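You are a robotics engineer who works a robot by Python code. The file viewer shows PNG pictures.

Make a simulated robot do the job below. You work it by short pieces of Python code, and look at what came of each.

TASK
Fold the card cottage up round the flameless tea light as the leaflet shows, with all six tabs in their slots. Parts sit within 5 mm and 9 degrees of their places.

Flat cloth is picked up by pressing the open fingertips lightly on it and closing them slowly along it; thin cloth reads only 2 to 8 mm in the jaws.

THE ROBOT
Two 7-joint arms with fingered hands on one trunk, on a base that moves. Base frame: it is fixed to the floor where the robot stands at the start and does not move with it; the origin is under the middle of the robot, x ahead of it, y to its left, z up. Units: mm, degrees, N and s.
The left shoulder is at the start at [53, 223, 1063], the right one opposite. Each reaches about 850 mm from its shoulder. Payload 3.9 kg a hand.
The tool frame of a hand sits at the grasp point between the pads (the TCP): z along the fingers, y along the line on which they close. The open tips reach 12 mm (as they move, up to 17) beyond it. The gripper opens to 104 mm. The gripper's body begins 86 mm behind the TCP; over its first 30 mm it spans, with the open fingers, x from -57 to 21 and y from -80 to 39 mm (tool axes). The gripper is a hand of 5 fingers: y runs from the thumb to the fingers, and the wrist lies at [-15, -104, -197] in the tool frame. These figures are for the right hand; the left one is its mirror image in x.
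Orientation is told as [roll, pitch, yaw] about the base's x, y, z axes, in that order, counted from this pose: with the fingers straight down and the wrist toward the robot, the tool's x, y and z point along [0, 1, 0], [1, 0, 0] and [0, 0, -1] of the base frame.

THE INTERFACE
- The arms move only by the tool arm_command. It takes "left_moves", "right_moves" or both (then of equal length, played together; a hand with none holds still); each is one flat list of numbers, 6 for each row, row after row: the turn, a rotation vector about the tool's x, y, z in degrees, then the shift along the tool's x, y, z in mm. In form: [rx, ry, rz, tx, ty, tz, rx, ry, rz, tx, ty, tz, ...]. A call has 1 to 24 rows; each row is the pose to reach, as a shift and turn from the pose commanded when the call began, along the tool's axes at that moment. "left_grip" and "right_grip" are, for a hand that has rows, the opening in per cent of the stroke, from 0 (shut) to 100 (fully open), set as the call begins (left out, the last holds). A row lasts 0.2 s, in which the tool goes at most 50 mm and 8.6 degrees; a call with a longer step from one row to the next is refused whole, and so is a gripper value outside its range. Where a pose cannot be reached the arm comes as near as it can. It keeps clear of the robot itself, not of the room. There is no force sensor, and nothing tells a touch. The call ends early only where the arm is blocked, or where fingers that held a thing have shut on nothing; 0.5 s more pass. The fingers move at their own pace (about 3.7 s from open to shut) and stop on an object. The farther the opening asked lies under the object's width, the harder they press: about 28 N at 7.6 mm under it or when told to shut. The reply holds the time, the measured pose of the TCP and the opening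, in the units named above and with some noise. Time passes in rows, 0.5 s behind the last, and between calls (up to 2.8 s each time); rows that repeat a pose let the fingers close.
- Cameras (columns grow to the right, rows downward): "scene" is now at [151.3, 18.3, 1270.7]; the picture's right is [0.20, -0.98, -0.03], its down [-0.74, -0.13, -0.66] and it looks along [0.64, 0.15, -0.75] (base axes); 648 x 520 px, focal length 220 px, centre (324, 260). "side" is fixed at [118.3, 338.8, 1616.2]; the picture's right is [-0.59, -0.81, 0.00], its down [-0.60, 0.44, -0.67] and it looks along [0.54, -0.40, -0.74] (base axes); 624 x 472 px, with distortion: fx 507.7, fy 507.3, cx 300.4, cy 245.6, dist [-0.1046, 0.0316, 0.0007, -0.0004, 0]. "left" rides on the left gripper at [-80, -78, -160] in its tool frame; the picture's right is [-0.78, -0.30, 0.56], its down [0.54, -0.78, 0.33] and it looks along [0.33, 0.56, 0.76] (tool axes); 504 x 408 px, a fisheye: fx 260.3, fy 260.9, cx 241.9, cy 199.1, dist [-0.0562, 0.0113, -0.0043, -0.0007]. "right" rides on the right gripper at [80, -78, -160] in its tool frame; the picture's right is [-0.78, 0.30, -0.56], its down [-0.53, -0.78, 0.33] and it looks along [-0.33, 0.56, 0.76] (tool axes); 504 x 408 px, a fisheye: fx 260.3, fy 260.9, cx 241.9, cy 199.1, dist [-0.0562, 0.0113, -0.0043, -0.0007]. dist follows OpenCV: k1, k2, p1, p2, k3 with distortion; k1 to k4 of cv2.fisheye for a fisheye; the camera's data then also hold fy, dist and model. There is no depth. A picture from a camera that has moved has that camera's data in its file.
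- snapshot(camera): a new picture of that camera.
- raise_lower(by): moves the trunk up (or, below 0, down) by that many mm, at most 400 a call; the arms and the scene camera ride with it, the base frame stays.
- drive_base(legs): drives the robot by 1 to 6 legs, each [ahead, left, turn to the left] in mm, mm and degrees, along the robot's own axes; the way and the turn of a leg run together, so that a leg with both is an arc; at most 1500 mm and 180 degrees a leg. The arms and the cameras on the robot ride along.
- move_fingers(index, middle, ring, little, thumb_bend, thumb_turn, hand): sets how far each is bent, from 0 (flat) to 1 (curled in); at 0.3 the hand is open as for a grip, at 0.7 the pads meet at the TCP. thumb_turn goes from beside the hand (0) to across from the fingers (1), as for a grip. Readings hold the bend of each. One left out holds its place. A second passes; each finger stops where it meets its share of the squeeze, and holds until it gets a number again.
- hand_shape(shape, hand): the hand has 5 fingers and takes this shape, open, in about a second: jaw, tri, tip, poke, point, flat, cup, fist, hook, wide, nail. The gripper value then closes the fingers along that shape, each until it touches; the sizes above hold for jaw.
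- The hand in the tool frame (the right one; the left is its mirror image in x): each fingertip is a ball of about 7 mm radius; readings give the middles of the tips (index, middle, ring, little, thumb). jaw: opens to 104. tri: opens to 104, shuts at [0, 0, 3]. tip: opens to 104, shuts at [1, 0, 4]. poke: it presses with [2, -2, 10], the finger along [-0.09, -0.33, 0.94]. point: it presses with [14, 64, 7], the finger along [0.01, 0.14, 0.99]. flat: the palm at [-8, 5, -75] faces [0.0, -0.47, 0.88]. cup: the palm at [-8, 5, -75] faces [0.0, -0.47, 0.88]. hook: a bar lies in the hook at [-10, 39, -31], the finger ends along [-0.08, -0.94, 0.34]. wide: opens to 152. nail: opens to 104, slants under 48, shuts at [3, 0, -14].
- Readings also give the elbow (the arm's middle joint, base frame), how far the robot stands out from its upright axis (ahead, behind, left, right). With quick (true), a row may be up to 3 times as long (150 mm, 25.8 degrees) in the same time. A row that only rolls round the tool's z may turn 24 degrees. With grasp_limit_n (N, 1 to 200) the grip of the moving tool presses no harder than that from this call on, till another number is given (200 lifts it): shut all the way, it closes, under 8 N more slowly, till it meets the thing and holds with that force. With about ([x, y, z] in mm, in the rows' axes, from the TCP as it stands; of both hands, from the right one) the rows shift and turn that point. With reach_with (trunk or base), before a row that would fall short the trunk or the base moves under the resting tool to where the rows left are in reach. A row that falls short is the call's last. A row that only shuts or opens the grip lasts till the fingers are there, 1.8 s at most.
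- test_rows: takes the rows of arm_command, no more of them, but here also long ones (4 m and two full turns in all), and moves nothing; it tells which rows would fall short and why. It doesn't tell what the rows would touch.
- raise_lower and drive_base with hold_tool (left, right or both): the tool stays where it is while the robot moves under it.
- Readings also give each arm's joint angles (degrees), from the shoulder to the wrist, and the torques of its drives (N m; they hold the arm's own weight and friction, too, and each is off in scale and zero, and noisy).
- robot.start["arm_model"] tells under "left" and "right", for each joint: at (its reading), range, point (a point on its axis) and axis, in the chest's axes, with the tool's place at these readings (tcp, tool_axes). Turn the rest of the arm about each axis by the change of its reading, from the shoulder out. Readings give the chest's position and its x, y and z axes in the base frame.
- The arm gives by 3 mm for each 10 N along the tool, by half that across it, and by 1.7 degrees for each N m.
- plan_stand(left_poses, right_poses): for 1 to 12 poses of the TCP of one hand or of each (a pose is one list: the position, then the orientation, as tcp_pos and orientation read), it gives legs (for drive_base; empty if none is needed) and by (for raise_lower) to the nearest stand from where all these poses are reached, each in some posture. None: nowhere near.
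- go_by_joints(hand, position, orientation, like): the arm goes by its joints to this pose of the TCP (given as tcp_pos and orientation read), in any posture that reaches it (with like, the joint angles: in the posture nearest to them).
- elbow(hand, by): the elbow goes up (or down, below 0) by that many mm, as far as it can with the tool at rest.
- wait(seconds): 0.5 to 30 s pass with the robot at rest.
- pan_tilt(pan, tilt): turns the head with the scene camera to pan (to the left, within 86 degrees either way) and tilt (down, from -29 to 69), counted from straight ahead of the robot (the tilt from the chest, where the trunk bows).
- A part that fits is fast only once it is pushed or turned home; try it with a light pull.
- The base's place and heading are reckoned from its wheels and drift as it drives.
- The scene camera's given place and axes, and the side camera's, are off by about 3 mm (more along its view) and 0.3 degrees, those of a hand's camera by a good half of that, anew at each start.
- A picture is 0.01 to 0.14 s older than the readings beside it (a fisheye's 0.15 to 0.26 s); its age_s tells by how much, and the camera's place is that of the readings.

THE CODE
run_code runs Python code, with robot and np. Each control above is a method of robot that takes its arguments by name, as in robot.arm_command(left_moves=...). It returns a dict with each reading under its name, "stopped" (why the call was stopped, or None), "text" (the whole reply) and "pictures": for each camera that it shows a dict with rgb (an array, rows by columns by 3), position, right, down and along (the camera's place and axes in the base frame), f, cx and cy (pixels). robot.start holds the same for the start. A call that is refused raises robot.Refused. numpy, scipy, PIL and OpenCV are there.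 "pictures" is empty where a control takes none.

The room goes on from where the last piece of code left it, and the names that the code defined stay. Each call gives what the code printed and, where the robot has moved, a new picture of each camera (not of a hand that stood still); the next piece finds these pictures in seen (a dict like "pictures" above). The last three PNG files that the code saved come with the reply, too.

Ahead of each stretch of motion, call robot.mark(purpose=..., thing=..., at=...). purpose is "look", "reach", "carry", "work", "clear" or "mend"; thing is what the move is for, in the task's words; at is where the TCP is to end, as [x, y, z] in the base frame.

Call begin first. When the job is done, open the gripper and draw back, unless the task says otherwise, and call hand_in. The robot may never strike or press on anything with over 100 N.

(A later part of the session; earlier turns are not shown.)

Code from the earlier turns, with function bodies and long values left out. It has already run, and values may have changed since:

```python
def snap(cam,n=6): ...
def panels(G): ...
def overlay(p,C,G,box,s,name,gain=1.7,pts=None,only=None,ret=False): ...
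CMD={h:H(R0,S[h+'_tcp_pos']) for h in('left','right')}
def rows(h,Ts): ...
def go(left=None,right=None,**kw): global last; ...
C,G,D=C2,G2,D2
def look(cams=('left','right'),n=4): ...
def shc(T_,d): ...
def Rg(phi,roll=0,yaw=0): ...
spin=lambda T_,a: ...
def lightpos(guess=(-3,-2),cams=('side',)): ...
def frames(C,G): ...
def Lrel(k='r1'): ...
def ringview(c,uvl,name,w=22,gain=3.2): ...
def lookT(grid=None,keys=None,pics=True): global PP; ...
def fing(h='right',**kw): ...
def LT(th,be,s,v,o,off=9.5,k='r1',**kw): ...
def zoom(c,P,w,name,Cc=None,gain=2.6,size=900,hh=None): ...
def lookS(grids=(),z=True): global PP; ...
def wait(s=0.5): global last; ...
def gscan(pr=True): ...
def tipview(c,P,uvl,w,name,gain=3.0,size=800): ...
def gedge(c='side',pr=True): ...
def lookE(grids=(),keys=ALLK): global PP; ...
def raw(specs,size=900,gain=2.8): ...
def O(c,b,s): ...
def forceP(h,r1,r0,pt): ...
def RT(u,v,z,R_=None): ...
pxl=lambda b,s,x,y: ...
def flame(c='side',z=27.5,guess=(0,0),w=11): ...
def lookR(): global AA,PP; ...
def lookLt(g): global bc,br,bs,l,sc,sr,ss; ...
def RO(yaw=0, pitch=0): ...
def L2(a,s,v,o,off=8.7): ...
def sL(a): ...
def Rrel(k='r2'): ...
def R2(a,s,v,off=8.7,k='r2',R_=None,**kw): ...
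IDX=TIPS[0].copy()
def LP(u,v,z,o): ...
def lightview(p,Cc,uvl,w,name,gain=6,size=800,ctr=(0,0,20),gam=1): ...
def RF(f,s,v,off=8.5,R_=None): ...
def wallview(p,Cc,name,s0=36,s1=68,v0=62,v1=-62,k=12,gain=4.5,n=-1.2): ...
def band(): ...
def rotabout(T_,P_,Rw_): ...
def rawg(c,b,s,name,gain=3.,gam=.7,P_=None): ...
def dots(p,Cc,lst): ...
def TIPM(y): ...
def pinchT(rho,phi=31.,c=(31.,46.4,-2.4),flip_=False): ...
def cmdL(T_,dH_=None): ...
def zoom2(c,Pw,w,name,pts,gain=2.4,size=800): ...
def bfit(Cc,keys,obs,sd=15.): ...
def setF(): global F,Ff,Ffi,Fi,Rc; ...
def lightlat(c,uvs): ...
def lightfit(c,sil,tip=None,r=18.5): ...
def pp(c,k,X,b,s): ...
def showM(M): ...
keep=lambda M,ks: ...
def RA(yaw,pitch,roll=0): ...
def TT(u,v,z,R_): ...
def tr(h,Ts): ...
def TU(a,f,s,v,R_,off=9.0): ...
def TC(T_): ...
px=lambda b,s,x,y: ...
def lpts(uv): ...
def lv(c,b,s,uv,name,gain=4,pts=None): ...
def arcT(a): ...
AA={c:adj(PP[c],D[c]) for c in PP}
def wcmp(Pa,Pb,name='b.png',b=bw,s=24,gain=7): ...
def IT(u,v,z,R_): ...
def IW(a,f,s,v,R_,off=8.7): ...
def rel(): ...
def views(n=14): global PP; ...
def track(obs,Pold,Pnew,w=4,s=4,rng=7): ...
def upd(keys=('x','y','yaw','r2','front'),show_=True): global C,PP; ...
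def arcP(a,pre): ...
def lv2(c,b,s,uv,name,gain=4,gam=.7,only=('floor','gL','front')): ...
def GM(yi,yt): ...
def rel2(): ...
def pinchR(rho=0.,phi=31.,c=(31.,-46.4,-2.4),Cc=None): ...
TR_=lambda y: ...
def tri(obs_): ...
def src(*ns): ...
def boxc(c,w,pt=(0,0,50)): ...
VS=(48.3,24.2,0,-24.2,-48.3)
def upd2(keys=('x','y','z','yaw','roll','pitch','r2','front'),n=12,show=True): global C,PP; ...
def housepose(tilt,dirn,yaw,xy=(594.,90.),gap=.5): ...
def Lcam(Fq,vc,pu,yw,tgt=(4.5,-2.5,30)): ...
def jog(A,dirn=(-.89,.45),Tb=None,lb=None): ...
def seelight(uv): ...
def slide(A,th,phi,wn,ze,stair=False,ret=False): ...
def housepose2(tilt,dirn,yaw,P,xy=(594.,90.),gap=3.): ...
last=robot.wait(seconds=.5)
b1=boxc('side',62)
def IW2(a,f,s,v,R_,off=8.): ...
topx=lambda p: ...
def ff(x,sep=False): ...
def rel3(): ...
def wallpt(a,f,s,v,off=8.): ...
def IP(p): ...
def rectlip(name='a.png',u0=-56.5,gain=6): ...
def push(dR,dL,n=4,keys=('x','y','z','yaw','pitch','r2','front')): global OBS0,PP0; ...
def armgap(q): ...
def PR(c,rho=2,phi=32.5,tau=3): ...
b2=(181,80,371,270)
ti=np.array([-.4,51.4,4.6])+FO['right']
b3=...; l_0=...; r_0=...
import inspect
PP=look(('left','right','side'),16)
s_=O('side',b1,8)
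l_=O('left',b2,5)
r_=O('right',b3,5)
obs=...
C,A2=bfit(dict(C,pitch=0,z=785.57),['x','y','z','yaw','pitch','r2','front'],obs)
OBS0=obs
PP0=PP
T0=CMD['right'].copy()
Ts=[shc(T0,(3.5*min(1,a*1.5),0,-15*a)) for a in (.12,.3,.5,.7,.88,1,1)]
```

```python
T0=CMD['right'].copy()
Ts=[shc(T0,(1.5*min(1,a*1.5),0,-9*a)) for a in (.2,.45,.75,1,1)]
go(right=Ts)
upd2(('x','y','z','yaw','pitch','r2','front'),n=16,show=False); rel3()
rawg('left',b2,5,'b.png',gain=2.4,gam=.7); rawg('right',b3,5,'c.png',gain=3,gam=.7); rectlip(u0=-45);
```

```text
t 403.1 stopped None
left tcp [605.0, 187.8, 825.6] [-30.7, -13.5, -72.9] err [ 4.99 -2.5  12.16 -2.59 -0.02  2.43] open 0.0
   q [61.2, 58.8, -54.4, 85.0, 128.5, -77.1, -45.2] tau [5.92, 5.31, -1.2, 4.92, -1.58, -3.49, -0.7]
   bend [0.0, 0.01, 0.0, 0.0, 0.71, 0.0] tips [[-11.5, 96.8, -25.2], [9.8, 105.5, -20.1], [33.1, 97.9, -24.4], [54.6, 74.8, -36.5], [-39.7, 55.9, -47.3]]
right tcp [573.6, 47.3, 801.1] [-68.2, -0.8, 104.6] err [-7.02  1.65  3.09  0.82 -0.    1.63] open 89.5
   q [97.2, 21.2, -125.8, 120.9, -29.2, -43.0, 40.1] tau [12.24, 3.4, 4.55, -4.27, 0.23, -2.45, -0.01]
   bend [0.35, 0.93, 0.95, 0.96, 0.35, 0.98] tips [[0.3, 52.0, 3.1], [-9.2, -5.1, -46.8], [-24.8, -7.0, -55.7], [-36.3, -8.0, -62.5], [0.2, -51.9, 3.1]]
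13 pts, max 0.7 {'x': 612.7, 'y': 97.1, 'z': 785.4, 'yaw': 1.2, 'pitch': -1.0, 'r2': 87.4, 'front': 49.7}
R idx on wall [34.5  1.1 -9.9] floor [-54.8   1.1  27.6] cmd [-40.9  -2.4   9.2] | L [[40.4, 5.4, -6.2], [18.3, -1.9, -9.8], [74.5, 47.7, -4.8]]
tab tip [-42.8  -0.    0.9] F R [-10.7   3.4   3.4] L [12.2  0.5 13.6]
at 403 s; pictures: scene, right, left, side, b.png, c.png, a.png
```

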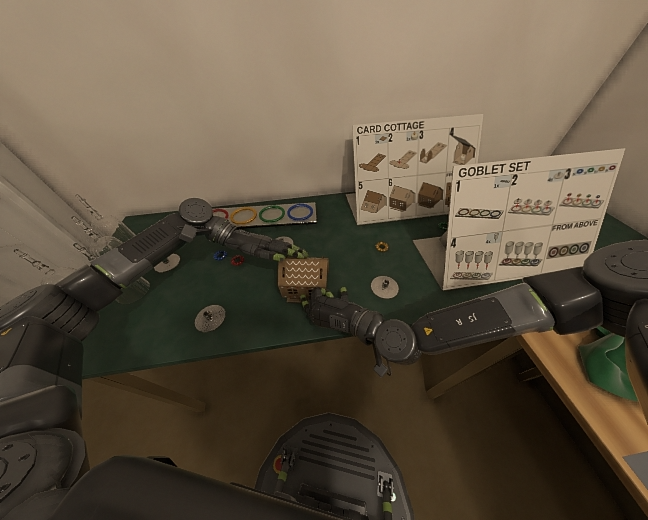

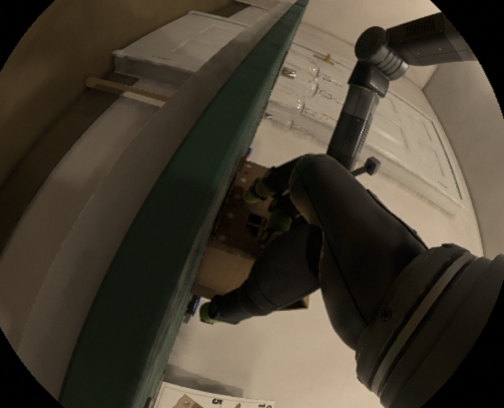

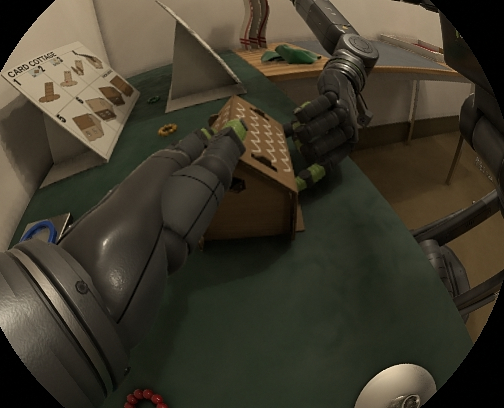

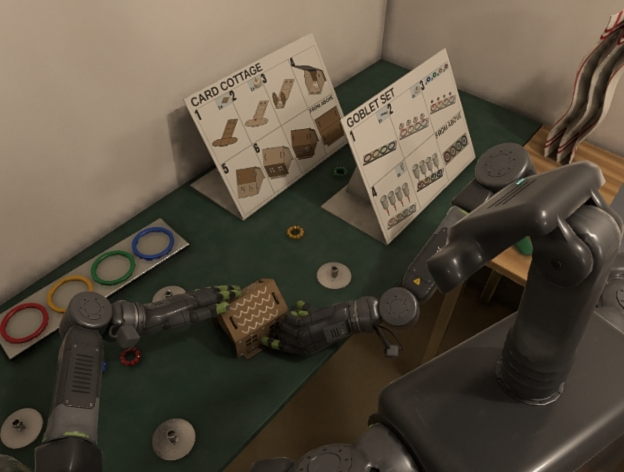

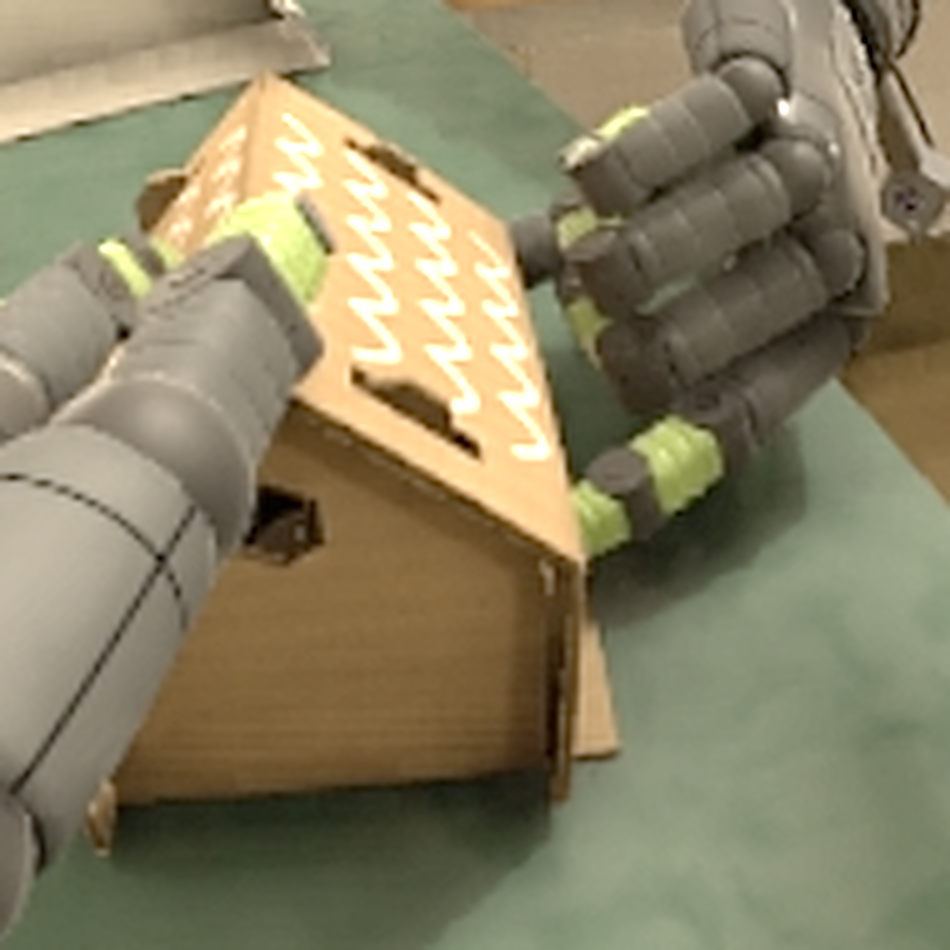

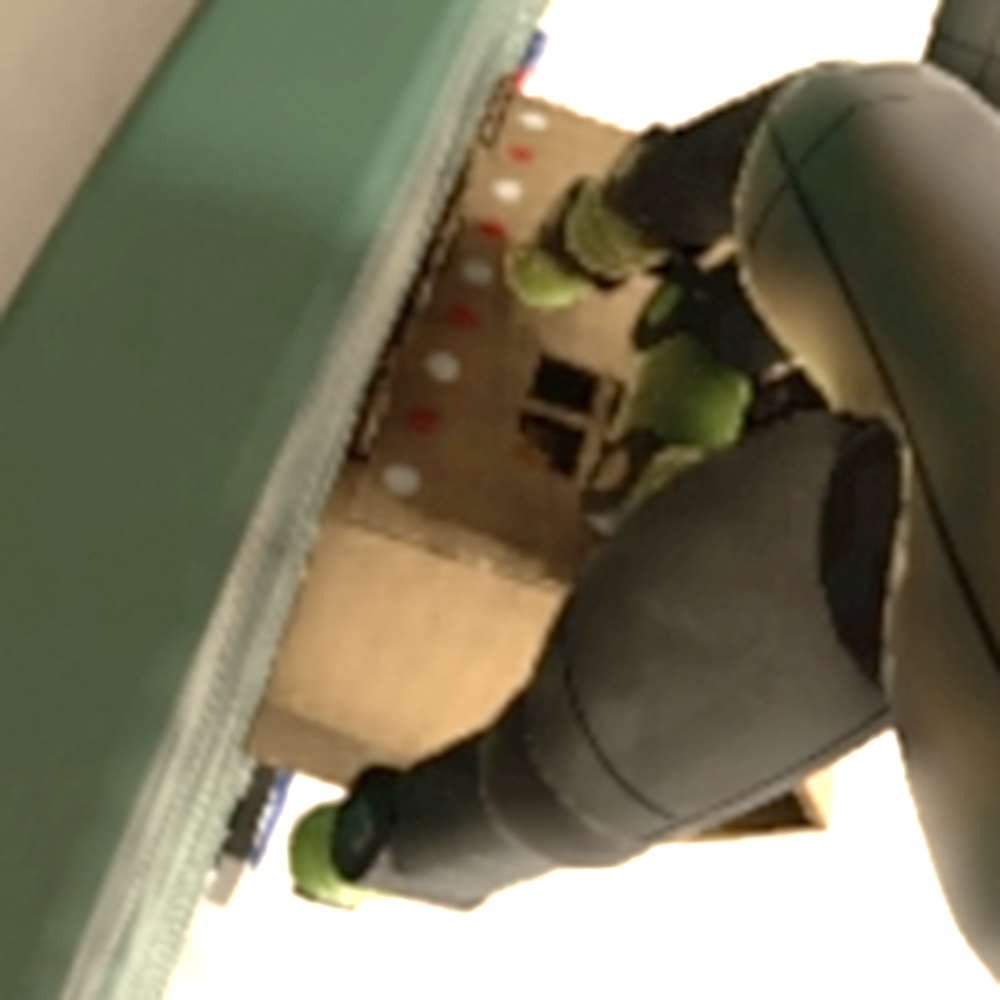

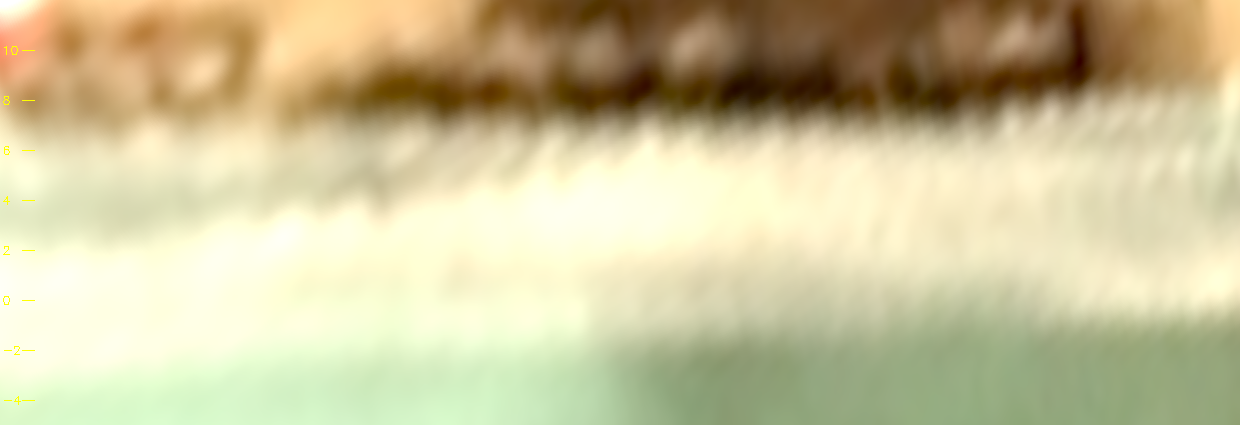

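```python
PP=look(('left','right','side','scene'),30)
o=[x for x in track(OBS0,PP0,PP) if x[0]!='right']
o+=[r_('front',[52.8,48.3,-1.2],534,120),r_('front',[52.8,24.2,-1.2],507,189),r_('front',[52.8,0,-1.2],477,271),r_('front',[52.8,-24.2,-1.2],442,366),r_('front',[52.8,-48.3,-1.2],401,479)]
C,A2=bfit(C,['x','y','z','yaw','pitch','r2','front'],o); setF(); AA.update(A2); OBS0=o; PP0=PP
rel3(); print(G); print(panels(G)['floor']); print(panels(G)['front']); print(panels(G)['gL']); print(panels(G)['r2'])
rawg('side',(230,320,290,370),18,'b.png',gain=2.2,gam=.8); rawg('left',(270,160,320,245),12,'c.png',gain=2.6,gam=.7); rectlip(u0=-45);
```

```text
{'x': 613.2, 'y': 96.9, 'z': 784.9, 'yaw': 1.1, 'pitch': -1.1, 'r2': 87.2, 'front': 49.9} [ 0.3 -0.1  0.1 -0.5 -0.1 -0.4 -0.2  0.  -0.4  0.2 -0.2  0.7  0.1  0.1 -0.2  0.4  0.1  0.4 -0.1 -0.3  0.2 -0.1 -0.1 -0.7  0.3  0.1 -0.1 -0.2  0.1 -0.1  0.1
 -0.  -0.   0.2 -0.   0. ]
R idx on wall [42.1  1.2 -8.5] floor [-53.4   1.2  20.1] cmd [-41.4  -2.3   9.8] | L [[40.5, 5.6, -6.3], [18.4, -1.7, -9.9], [74.7, 47.9, -5.0]]
tab tip [-43.   -0.    1.1] F R [-10.7   3.4   3.4] L [12.2  0.5 13.6]
{'a': 44.0, 'b': 44.2, 'hw': 60.0, 'rl': 62.3, 'sw': np.float64(57.57707422613563), 'lip': np.float64(56.552604866521975), 'gw': np.float64(42.58657632757678), 'ap': np.float64(101.58731724645344), 'fl': 58.6, 't': 2.4, 'hh': 65.3}
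([(np.float64(-56.552604866521975), -44.2), (44.0, -44.2), (44.0, 44.2), (np.float64(-56.552604866521975), 44.2)], [0, 0, 0, 1], [[(-46.4, 10.3), (-41.6, 10.3), (-41.6, 37), (-46.4, 37)], [(-46.4, -37), (-41.6, -37), (-41.6, -10.3), (-46.4, -10.3)]])
([(0, np.float64(-57.57707422613563)), (58.6, np.float64(-57.57707422613563)), (58.6, -34.5), (61.300000000000004, -31), (61.300000000000004, -16), (58.6, -12.5), (58.6, 12.5), (61.300000000000004, 16), (61.300000000000004, 31), (58.6, 34.5), (58.6, np.float64(57.57707422613563)), (0, np.float64(57.57707422613563))], [1, 1, 1, 1, 1, 1, 1, 1, 1, 1, 1, 0], [[(15.5, 13.2), (39.5, 13.2), (39.5, 37.2), (15.5, 37.2)], [(15.5, -37.2), (39.5, -37.2), (39.5, -13.2), (15.5, -13.2)]])
([(0, np.float64(-42.58657632757678)), (np.float64(59.00074091887666), np.float64(-42.58657632757678)), (np.float64(73.72838146894392), np.float64(-27.858935777509508)), (np.float64(78.11244351230052), np.float64(-29.838834764831844)), (np.float64(83.41574437119964), np.float64(-29.48528137423857)), (np.float64(89.072598620692), np.float64(-23.828427124746188)), (np.float64(89.42615201128528), np.float64(-18.525126265847085)), (np.float64(87.44625302396295), np.float64(-14.14106422249049)), (np.float64(101.58731724645344), 0), (np.float64(87.44625302396295), np.float64(14.14106422249049)), (np.float64(89.42615201128528), np.float64(18.525126265847085)), (np.float64(89.072598620692), np.float64(23.828427124746188)), (np.float64(83.41574437119964), np.float64(29.48528137423857)), (np.float64(78.11244351230052), np.float64(29.838834764831844)), (np.float64(73.72838146894392), np.float64(27.858935777509508)), (np.float64(59.00074091887666), np.float64(42.58657632757678)), (0, np.float64(42.58657632757678))], [1, 1, 1, 1, 1, 1, 1, 1, 1, 1, 1, 1, 1, 1, 1, 1, 0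], [[(np.float64(73.89999999999999), np.float64(0.0)), (np.float64(69.6), np.float64(7.447818472546172)), (np.float64(61.0), np.float64(7.447818472546173)), (np.float64(56.699999999999996), np.float64(1.0531962472667237e-15)), (np.float64(60.99999999999999), np.float64(-7.44781847254617)), (np.float64(69.6), np.float64(-7.447818472546172))]])
([(0, np.float64(-57.57707422613563)), (62.3, np.float64(-57.57707422613563)), (62.3, np.float64(57.57707422613563)), (0, np.float64(57.57707422613563))], [1, 0, 1, 0], [[(18.65, 41.7), (43.65, 41.7), (43.65, 46.7), (18.65, 46.7)], [(18.65, -46.7), (43.65, -46.7), (43.65, -41.7), (18.65, -41.7)]])
at 403 s; pictures: b.png, c.png, a.png
```

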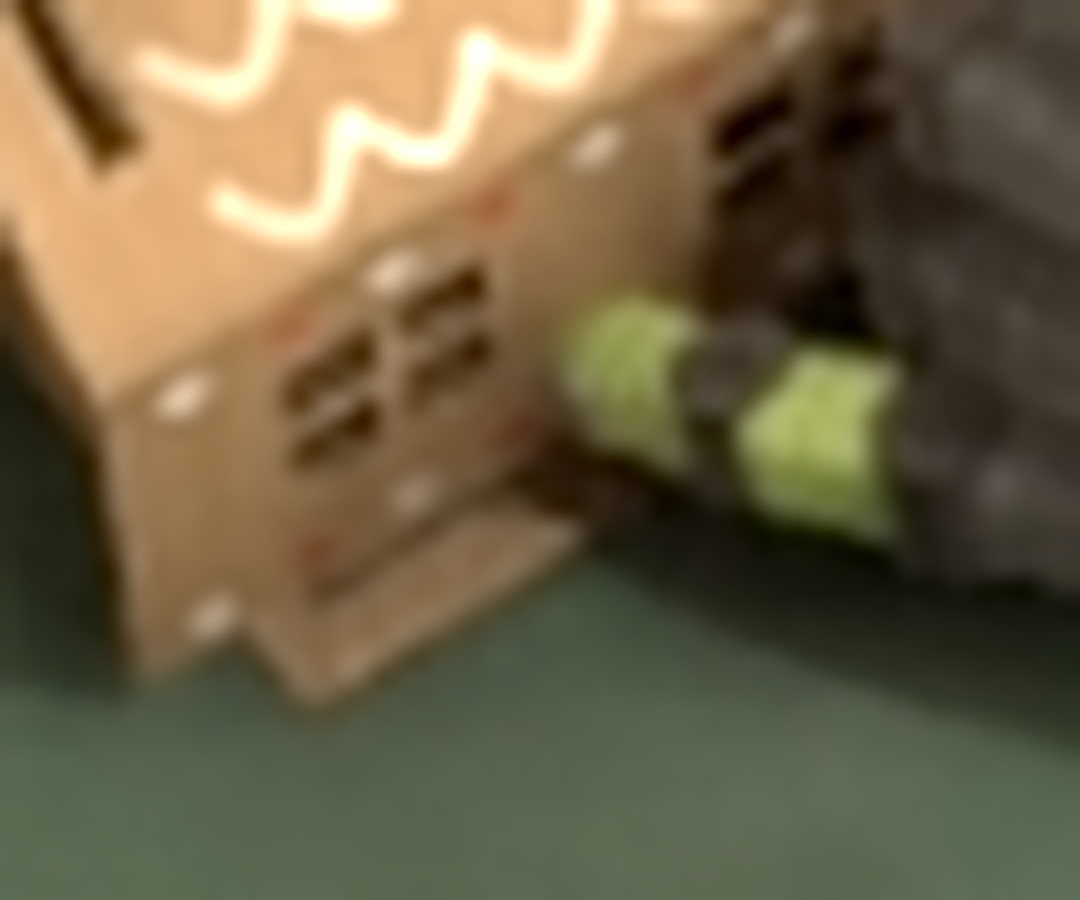

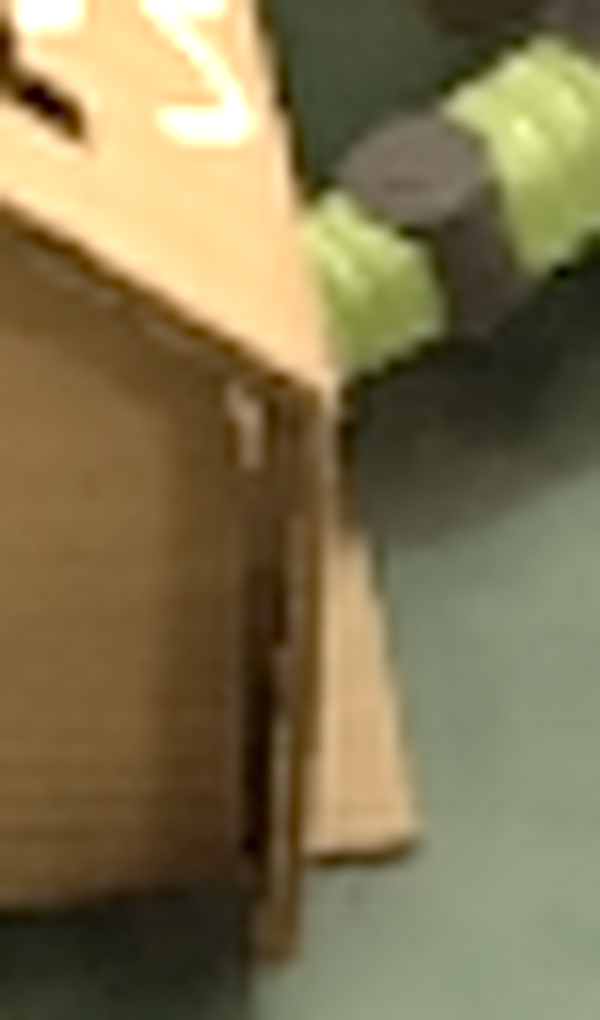

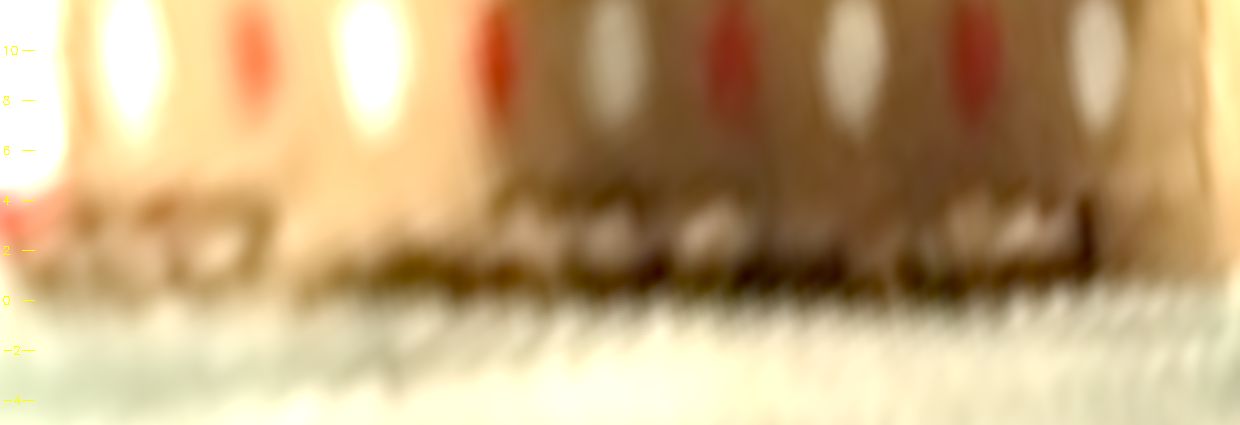

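```python
T0=CMD['right'].copy()
Ts=[shc(T0,d) for d in ((-2,0,4),(-3.2,0,11),(-3.8,0,20),(-4.2,0,28),(-4.5,0,33),(-4.5,0,35),(-4.5,0,35))]
print(robot.test_rows(right_moves=rows('right',Ts))['text'][:400])
print([ (j['range']) for j in robot.start['arm_model']['right']['joints']] if 'joints' in robot.start['arm_model']['right'] else robot.start['arm_model']['right'].keys())
```

```text
every row is in reach
right fingertips at the last pose, as now bent (base frame): [[569.0, 97.0, 832.0], [539.0, 32.0, 860.0], [537.0, 29.0, 878.0], [536.0, 27.0, 890.0], [591.0, -5.0, 833.0]]
dict_keys(['at', 'range', 'point', 'axis', 'slides', 'tcp', 'tool_axes'])
at 403 s; pictures: scene, side
```

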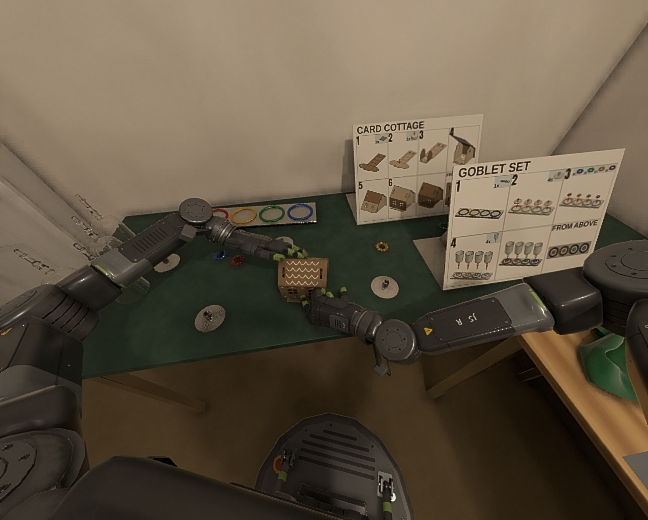

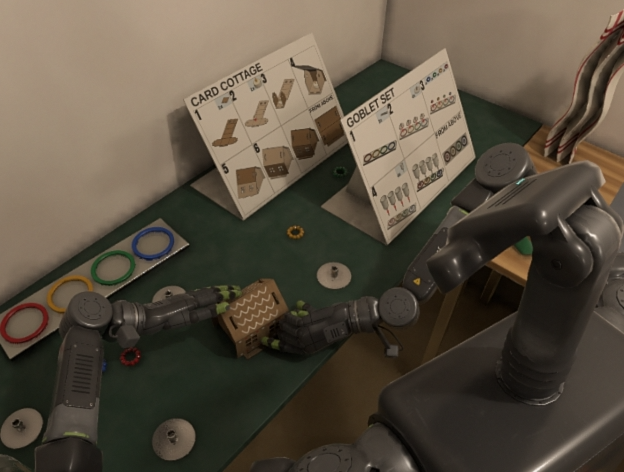

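```python
Ts=[shc(T0,d) for d in ((-2,0,4),(-3.5,0,11),(-4.2,0,20),(-4.6,0,29),(-5,0,35),(-5,0,37.5),(-5,0,37.5))]
robot.mark(purpose='work',thing='front wall tabs into the floor slots',at=Ts[-1][:3,3].round(1).tolist())
go(right=Ts)
PP=look(('left','right','side'),16)
o=[x for x in track(OBS0,PP0,PP) if x[0]!='right']
C,A2=bfit(C,['x','y','z','yaw','pitch','r2','front'],o); setF(); AA.update(A2)
print('F R',forceP('right',last,r_0,ti)[0],'L',forceP('left',last,l_0,IDX)[0])
rawg('side',b1,8,'a.png',gain=1.7,gam=.8); rawg('left',b2,5,'b.png',gain=2.4,gam=.7); rawg('right',b3,5,'c.png',gain=3,gam=.7)
```

```text
t 405.0 stopped None
left tcp [605.4, 187.6, 825.8] [-30.7, -13.6, -73.0] err [ 5.39 -2.7  12.36 -2.69 -0.05  2.33] open 0.0
   q [62.4, 59.4, -56.1, 85.2, 129.5, -76.5, -45.7] tau [5.28, 5.61, -1.2, 4.62, -1.78, -3.27, -0.68]
   bend [0.0, 0.01, 0.0, 0.0, 0.71, 0.0] tips [[-11.9, 95.6, -23.4], [9.8, 105.5, -20.1], [33.1, 97.9, -24.4], [54.6, 74.8, -36.5], [-39.7, 55.9, -47.3]]
right tcp [569.1, 46.4, 829.4] [-67.4, 0.5, 104.3] err [-6.53  0.85 -6.11 -0.63  0.47  1.33] open 89.5
   q [103.7, 20.7, -125.8, 125.2, -21.7, -44.2, 38.6] tau [16.76, 2.0, 9.49, -3.33, -1.62, -3.18, 0.06]
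   bend [0.37, 0.93, 0.95, 0.96, 0.35, 0.98] tips [[0.9, 48.9, 5.1], [-9.2, -5.1, -46.8], [-24.8, -7.0, -55.7], [-36.3, -8.0, -62.5], [0.2, -51.9, 3.1]]
{'x': 610.3, 'y': 95.8, 'z': 787.5, 'yaw': 1.7, 'pitch': -0.4, 'r2': 85.9, 'front': 51.9} [ 0.9 -0.9  0.9 -1.4 -4.3  4.2  0.3 -0.7  0.3 -0.5  0.5 -0.1  0.7 -0.5  0.3  0.4  0.2 -0.5 -0.4 -0.   0.1 -0.3 -0.1  0.1]
F R [-10.3   0.9  -7.5] L [11.3  0.2 14.1]
at 405 s; pictures: scene, right, side, a.png, b.png, c.png
```

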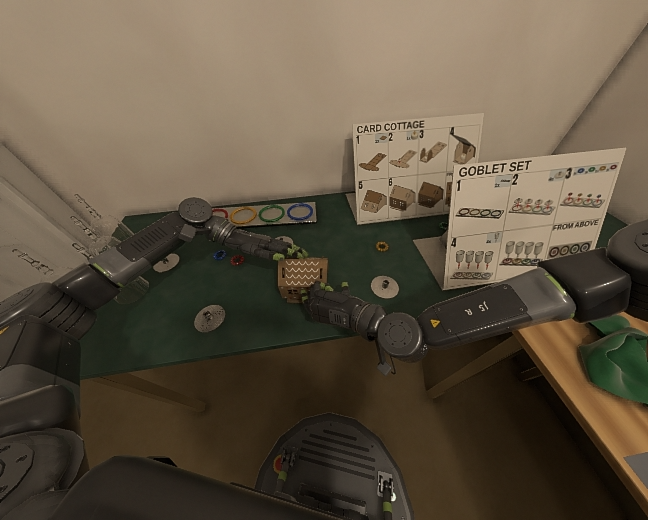

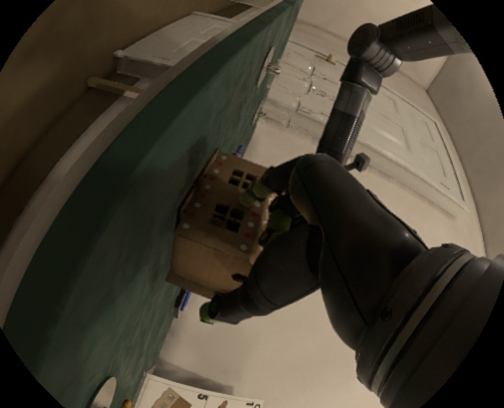

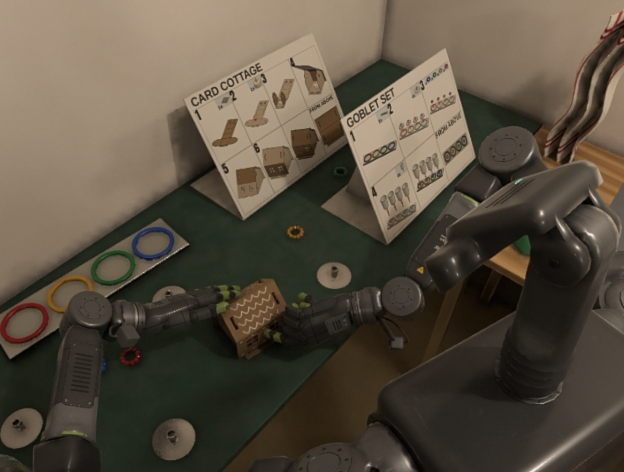

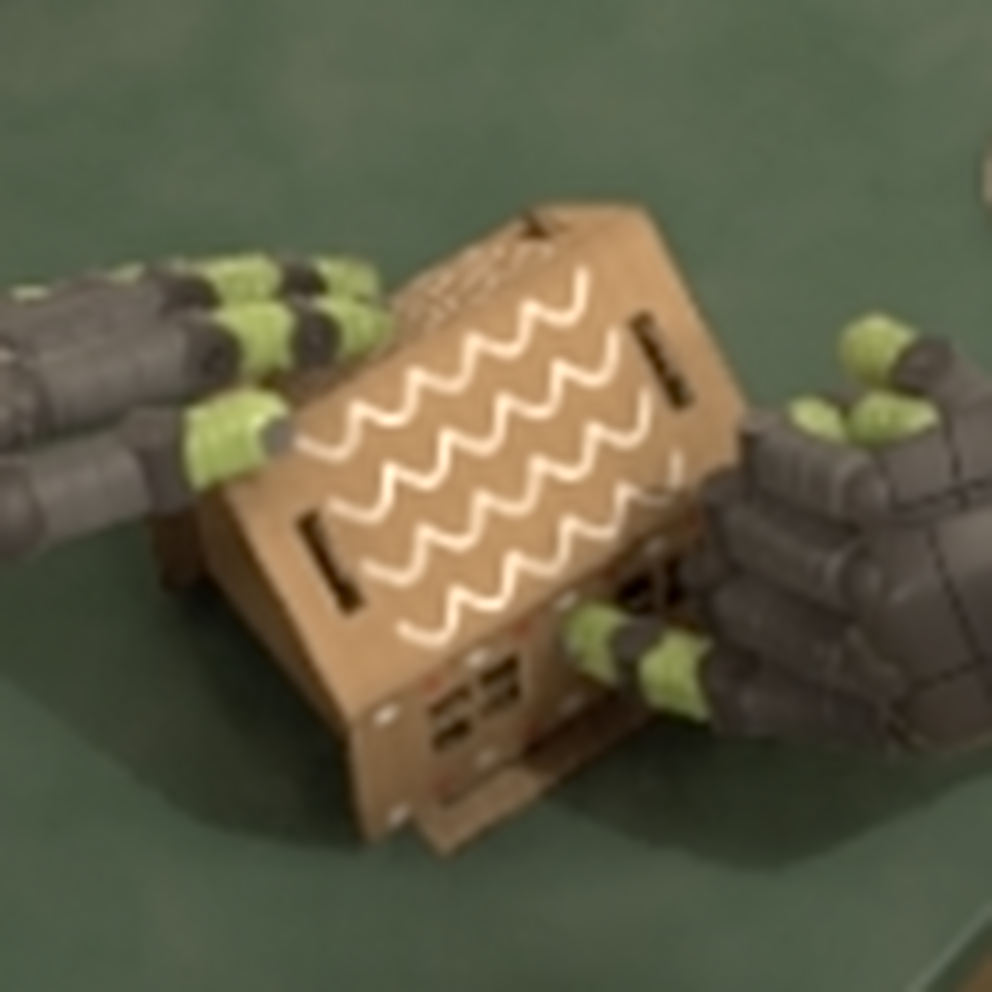

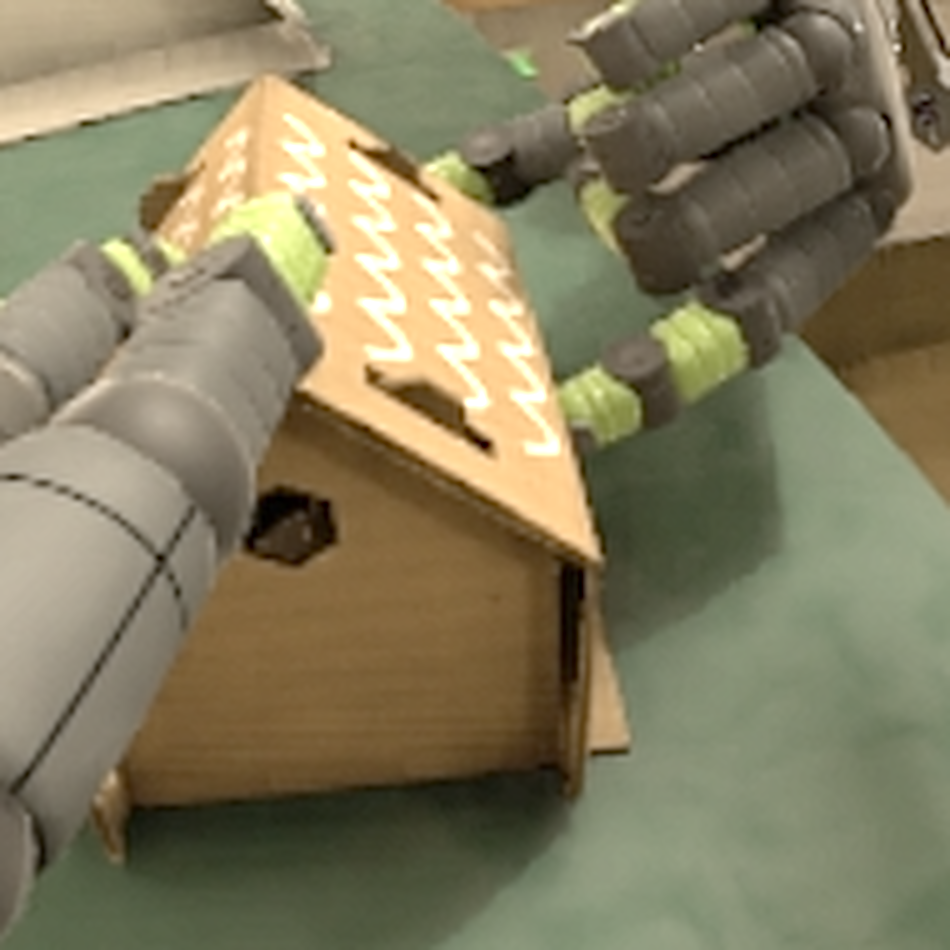

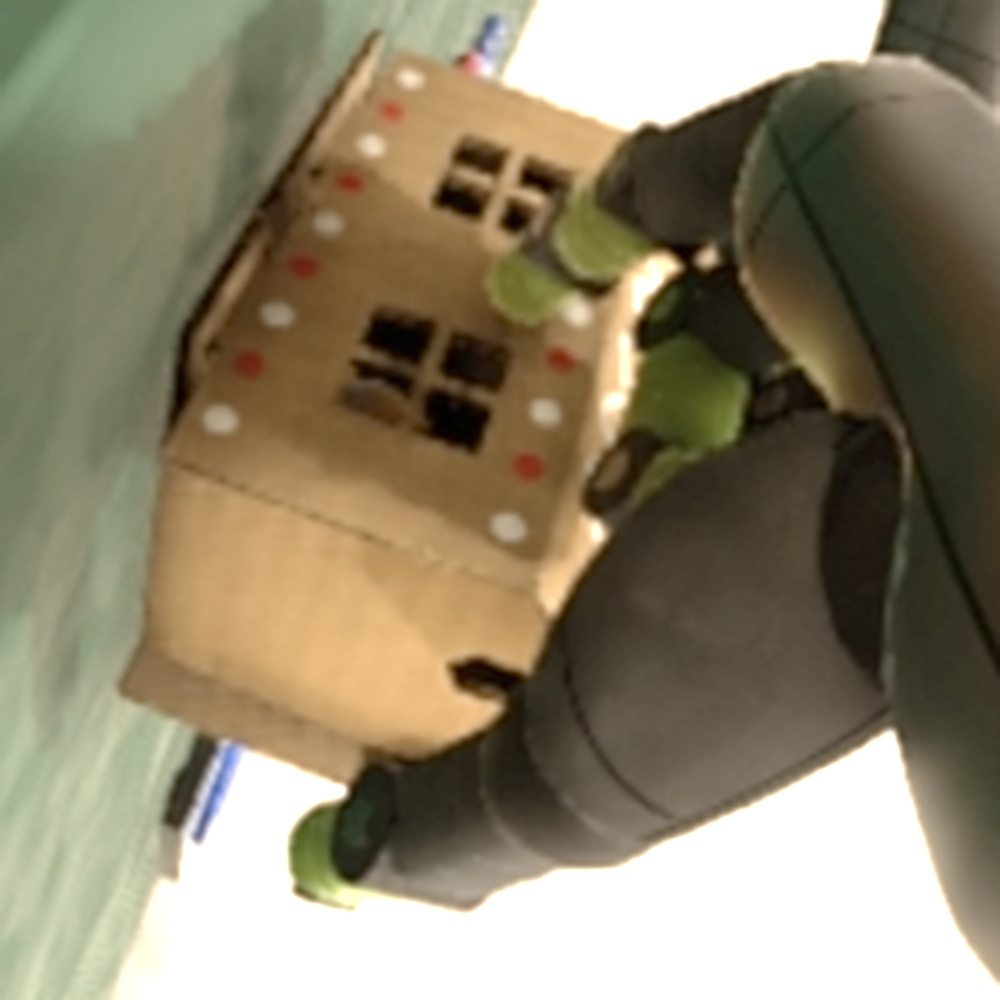

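```python
o=[s_('front',[6.7,48.3,-1.2],385,714),s_('front',[6.7,24.2,-1.2],476,657),s_('front',[52.8,48.3,-1.2],398,812),s_('front',[52.8,24.2,-1.2],487,757),s_('front',[52.8,0,-1.2],572,704),
s_('r2',[0,-57.5,-1.2],643,207),s_('floor',[-56.5,44.2,1.2],441,853)]
o+=[r_('front',[52.8,v,-1.2],*p) for v,p in zip(VS,[(409,77),(370,145),(327,222),(277,314),(220,420)])]
o+=[r_('front',[6.7,v,-1.2],*p) for v,p in zip(VS[2:],[(576,312),(545,412),(508,527)])]+[r_('back',[0,-57.5,0],120,690),r_('floor',[-56.5,44.2,0],376,33)]
o+=[l_('gL',[66.3,0,-1.2],294,526),l_('front',[58.6,57.5,0],572,797),l_('back',[0,57.5,0],117,861),l_('r2',[62.3,57.5,0],596,562),l_('floor',[-56.5,44.2,1.2],630,747),l_('r2',[0,-57.5,-1.2],268,74)]
C,A2=bfit(dict(C,z=785.5),['x','y','z','yaw','pitch','r2','front'],o); setF(); AA.update(A2); OBS0=o; PP0=PP
rel3(); rectlip(u0=-45);
```

```text
{'x': 611.7, 'y': 97.1, 'z': 784.5, 'yaw': 1.9, 'pitch': -0.5, 'r2': 87.4, 'front': 50.1} [ 0.1 -0.2 -0.  -0.2  0.   0.  -0.3 -0.1 -0.2 -0.4 -0.1  0.5  0.3  0.3  0.3  0.4  0.4  0.1  0.2  0.3  0.1  0.1 -0.  -0.1 -0.1  0.1 -0.2 -0.  -0.2 -0.1  0.4
  0.1 -0.7 -1.  -0.2  0.3  0.7  0.5  0.2 -0.8 -0.3 -0.  -0.1 -0.1 -0.1  0.1]
R idx on wall [15.9 -1.2 -7.8] floor [-53.2  -1.2  46.2] cmd [-44.6  -1.9  47.3] | L [[39.9, 5.5, -5.2], [18.0, -2.6, -11.1], [73.7, 47.7, -6.1]]
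tab tip [-42.4   0.    0.9] F R [-10.2   0.9  -7.5] L [11.4  0.1 14.1]
at 405 s; pictures: a.png
```

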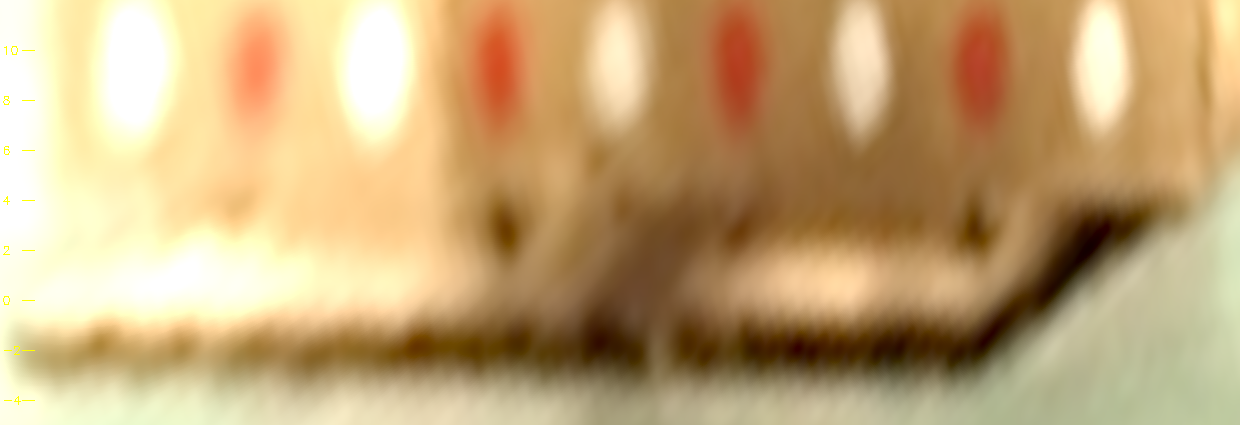

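```python
T0=CMD['right'].copy()
Ts=[shc(T0,d) for d in ((1,0,-3),(3,0,-6),(6,0,-8),(9,0,-10),(10.5,0,-13),(11,0,-16),(11,0,-16))]
robot.mark(purpose='work',thing='front wall tabs into the floor slots',at=Ts[-1][:3,3].round(1).tolist())
go(right=Ts)
PP=look(('left','right','side'),16)
print('F R',forceP('right',last,r_0,ti)[0],'L',forceP('left',last,l_0,IDX)[0])
rawg('side',b1,8,'a.png',gain=1.7,gam=.8); rawg('left',b2,5,'b.png',gain=2.4,gam=.7); rawg('right',b3,5,'c.png',gain=3,gam=.7)
```

```text
t 406.9 stopped None
left tcp [605.2, 187.9, 825.4] [-30.7, -13.7, -72.4] err [ 5.19 -2.4  11.96 -2.78 -0.09  2.92] open 95.8
   q [62.3, 59.4, -56.1, 85.0, 129.7, -76.2, -45.6] tau [5.24, 4.36, -2.05, 5.88, -1.66, -3.92, -0.72]
   bend [0.0, 0.01, 0.0, 0.0, 0.71, 0.0] tips [[-10.1, 95.9, -25.4], [9.8, 105.5, -20.1], [33.1, 97.9, -24.4], [54.6, 74.8, -36.5], [-39.7, 55.9, -47.3]]
right tcp [575.8, 47.9, 822.4] [-68.2, -0.7, 105.3] err [-10.82   1.99   2.89   0.73  -0.02   2.33] open 90.6
   q [100.7, 21.6, -124.8, 122.4, -26.0, -41.5, 39.8] tau [12.4, 4.93, 5.13, -6.2, 0.12, -3.13, 0.09]
   bend [0.34, 0.93, 0.95, 0.96, 0.35, 0.98] tips [[-2.5, 54.2, 3.3], [-9.2, -5.1, -46.8], [-24.8, -7.0, -55.7], [-36.3, -8.0, -62.5], [0.2, -51.9, 3.1]]
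F R [-14.5   2.1   3.1] L [14.   2.1 14.7]
at 407 s; pictures: scene, right, left, side, a.png, b.png, c.png
```

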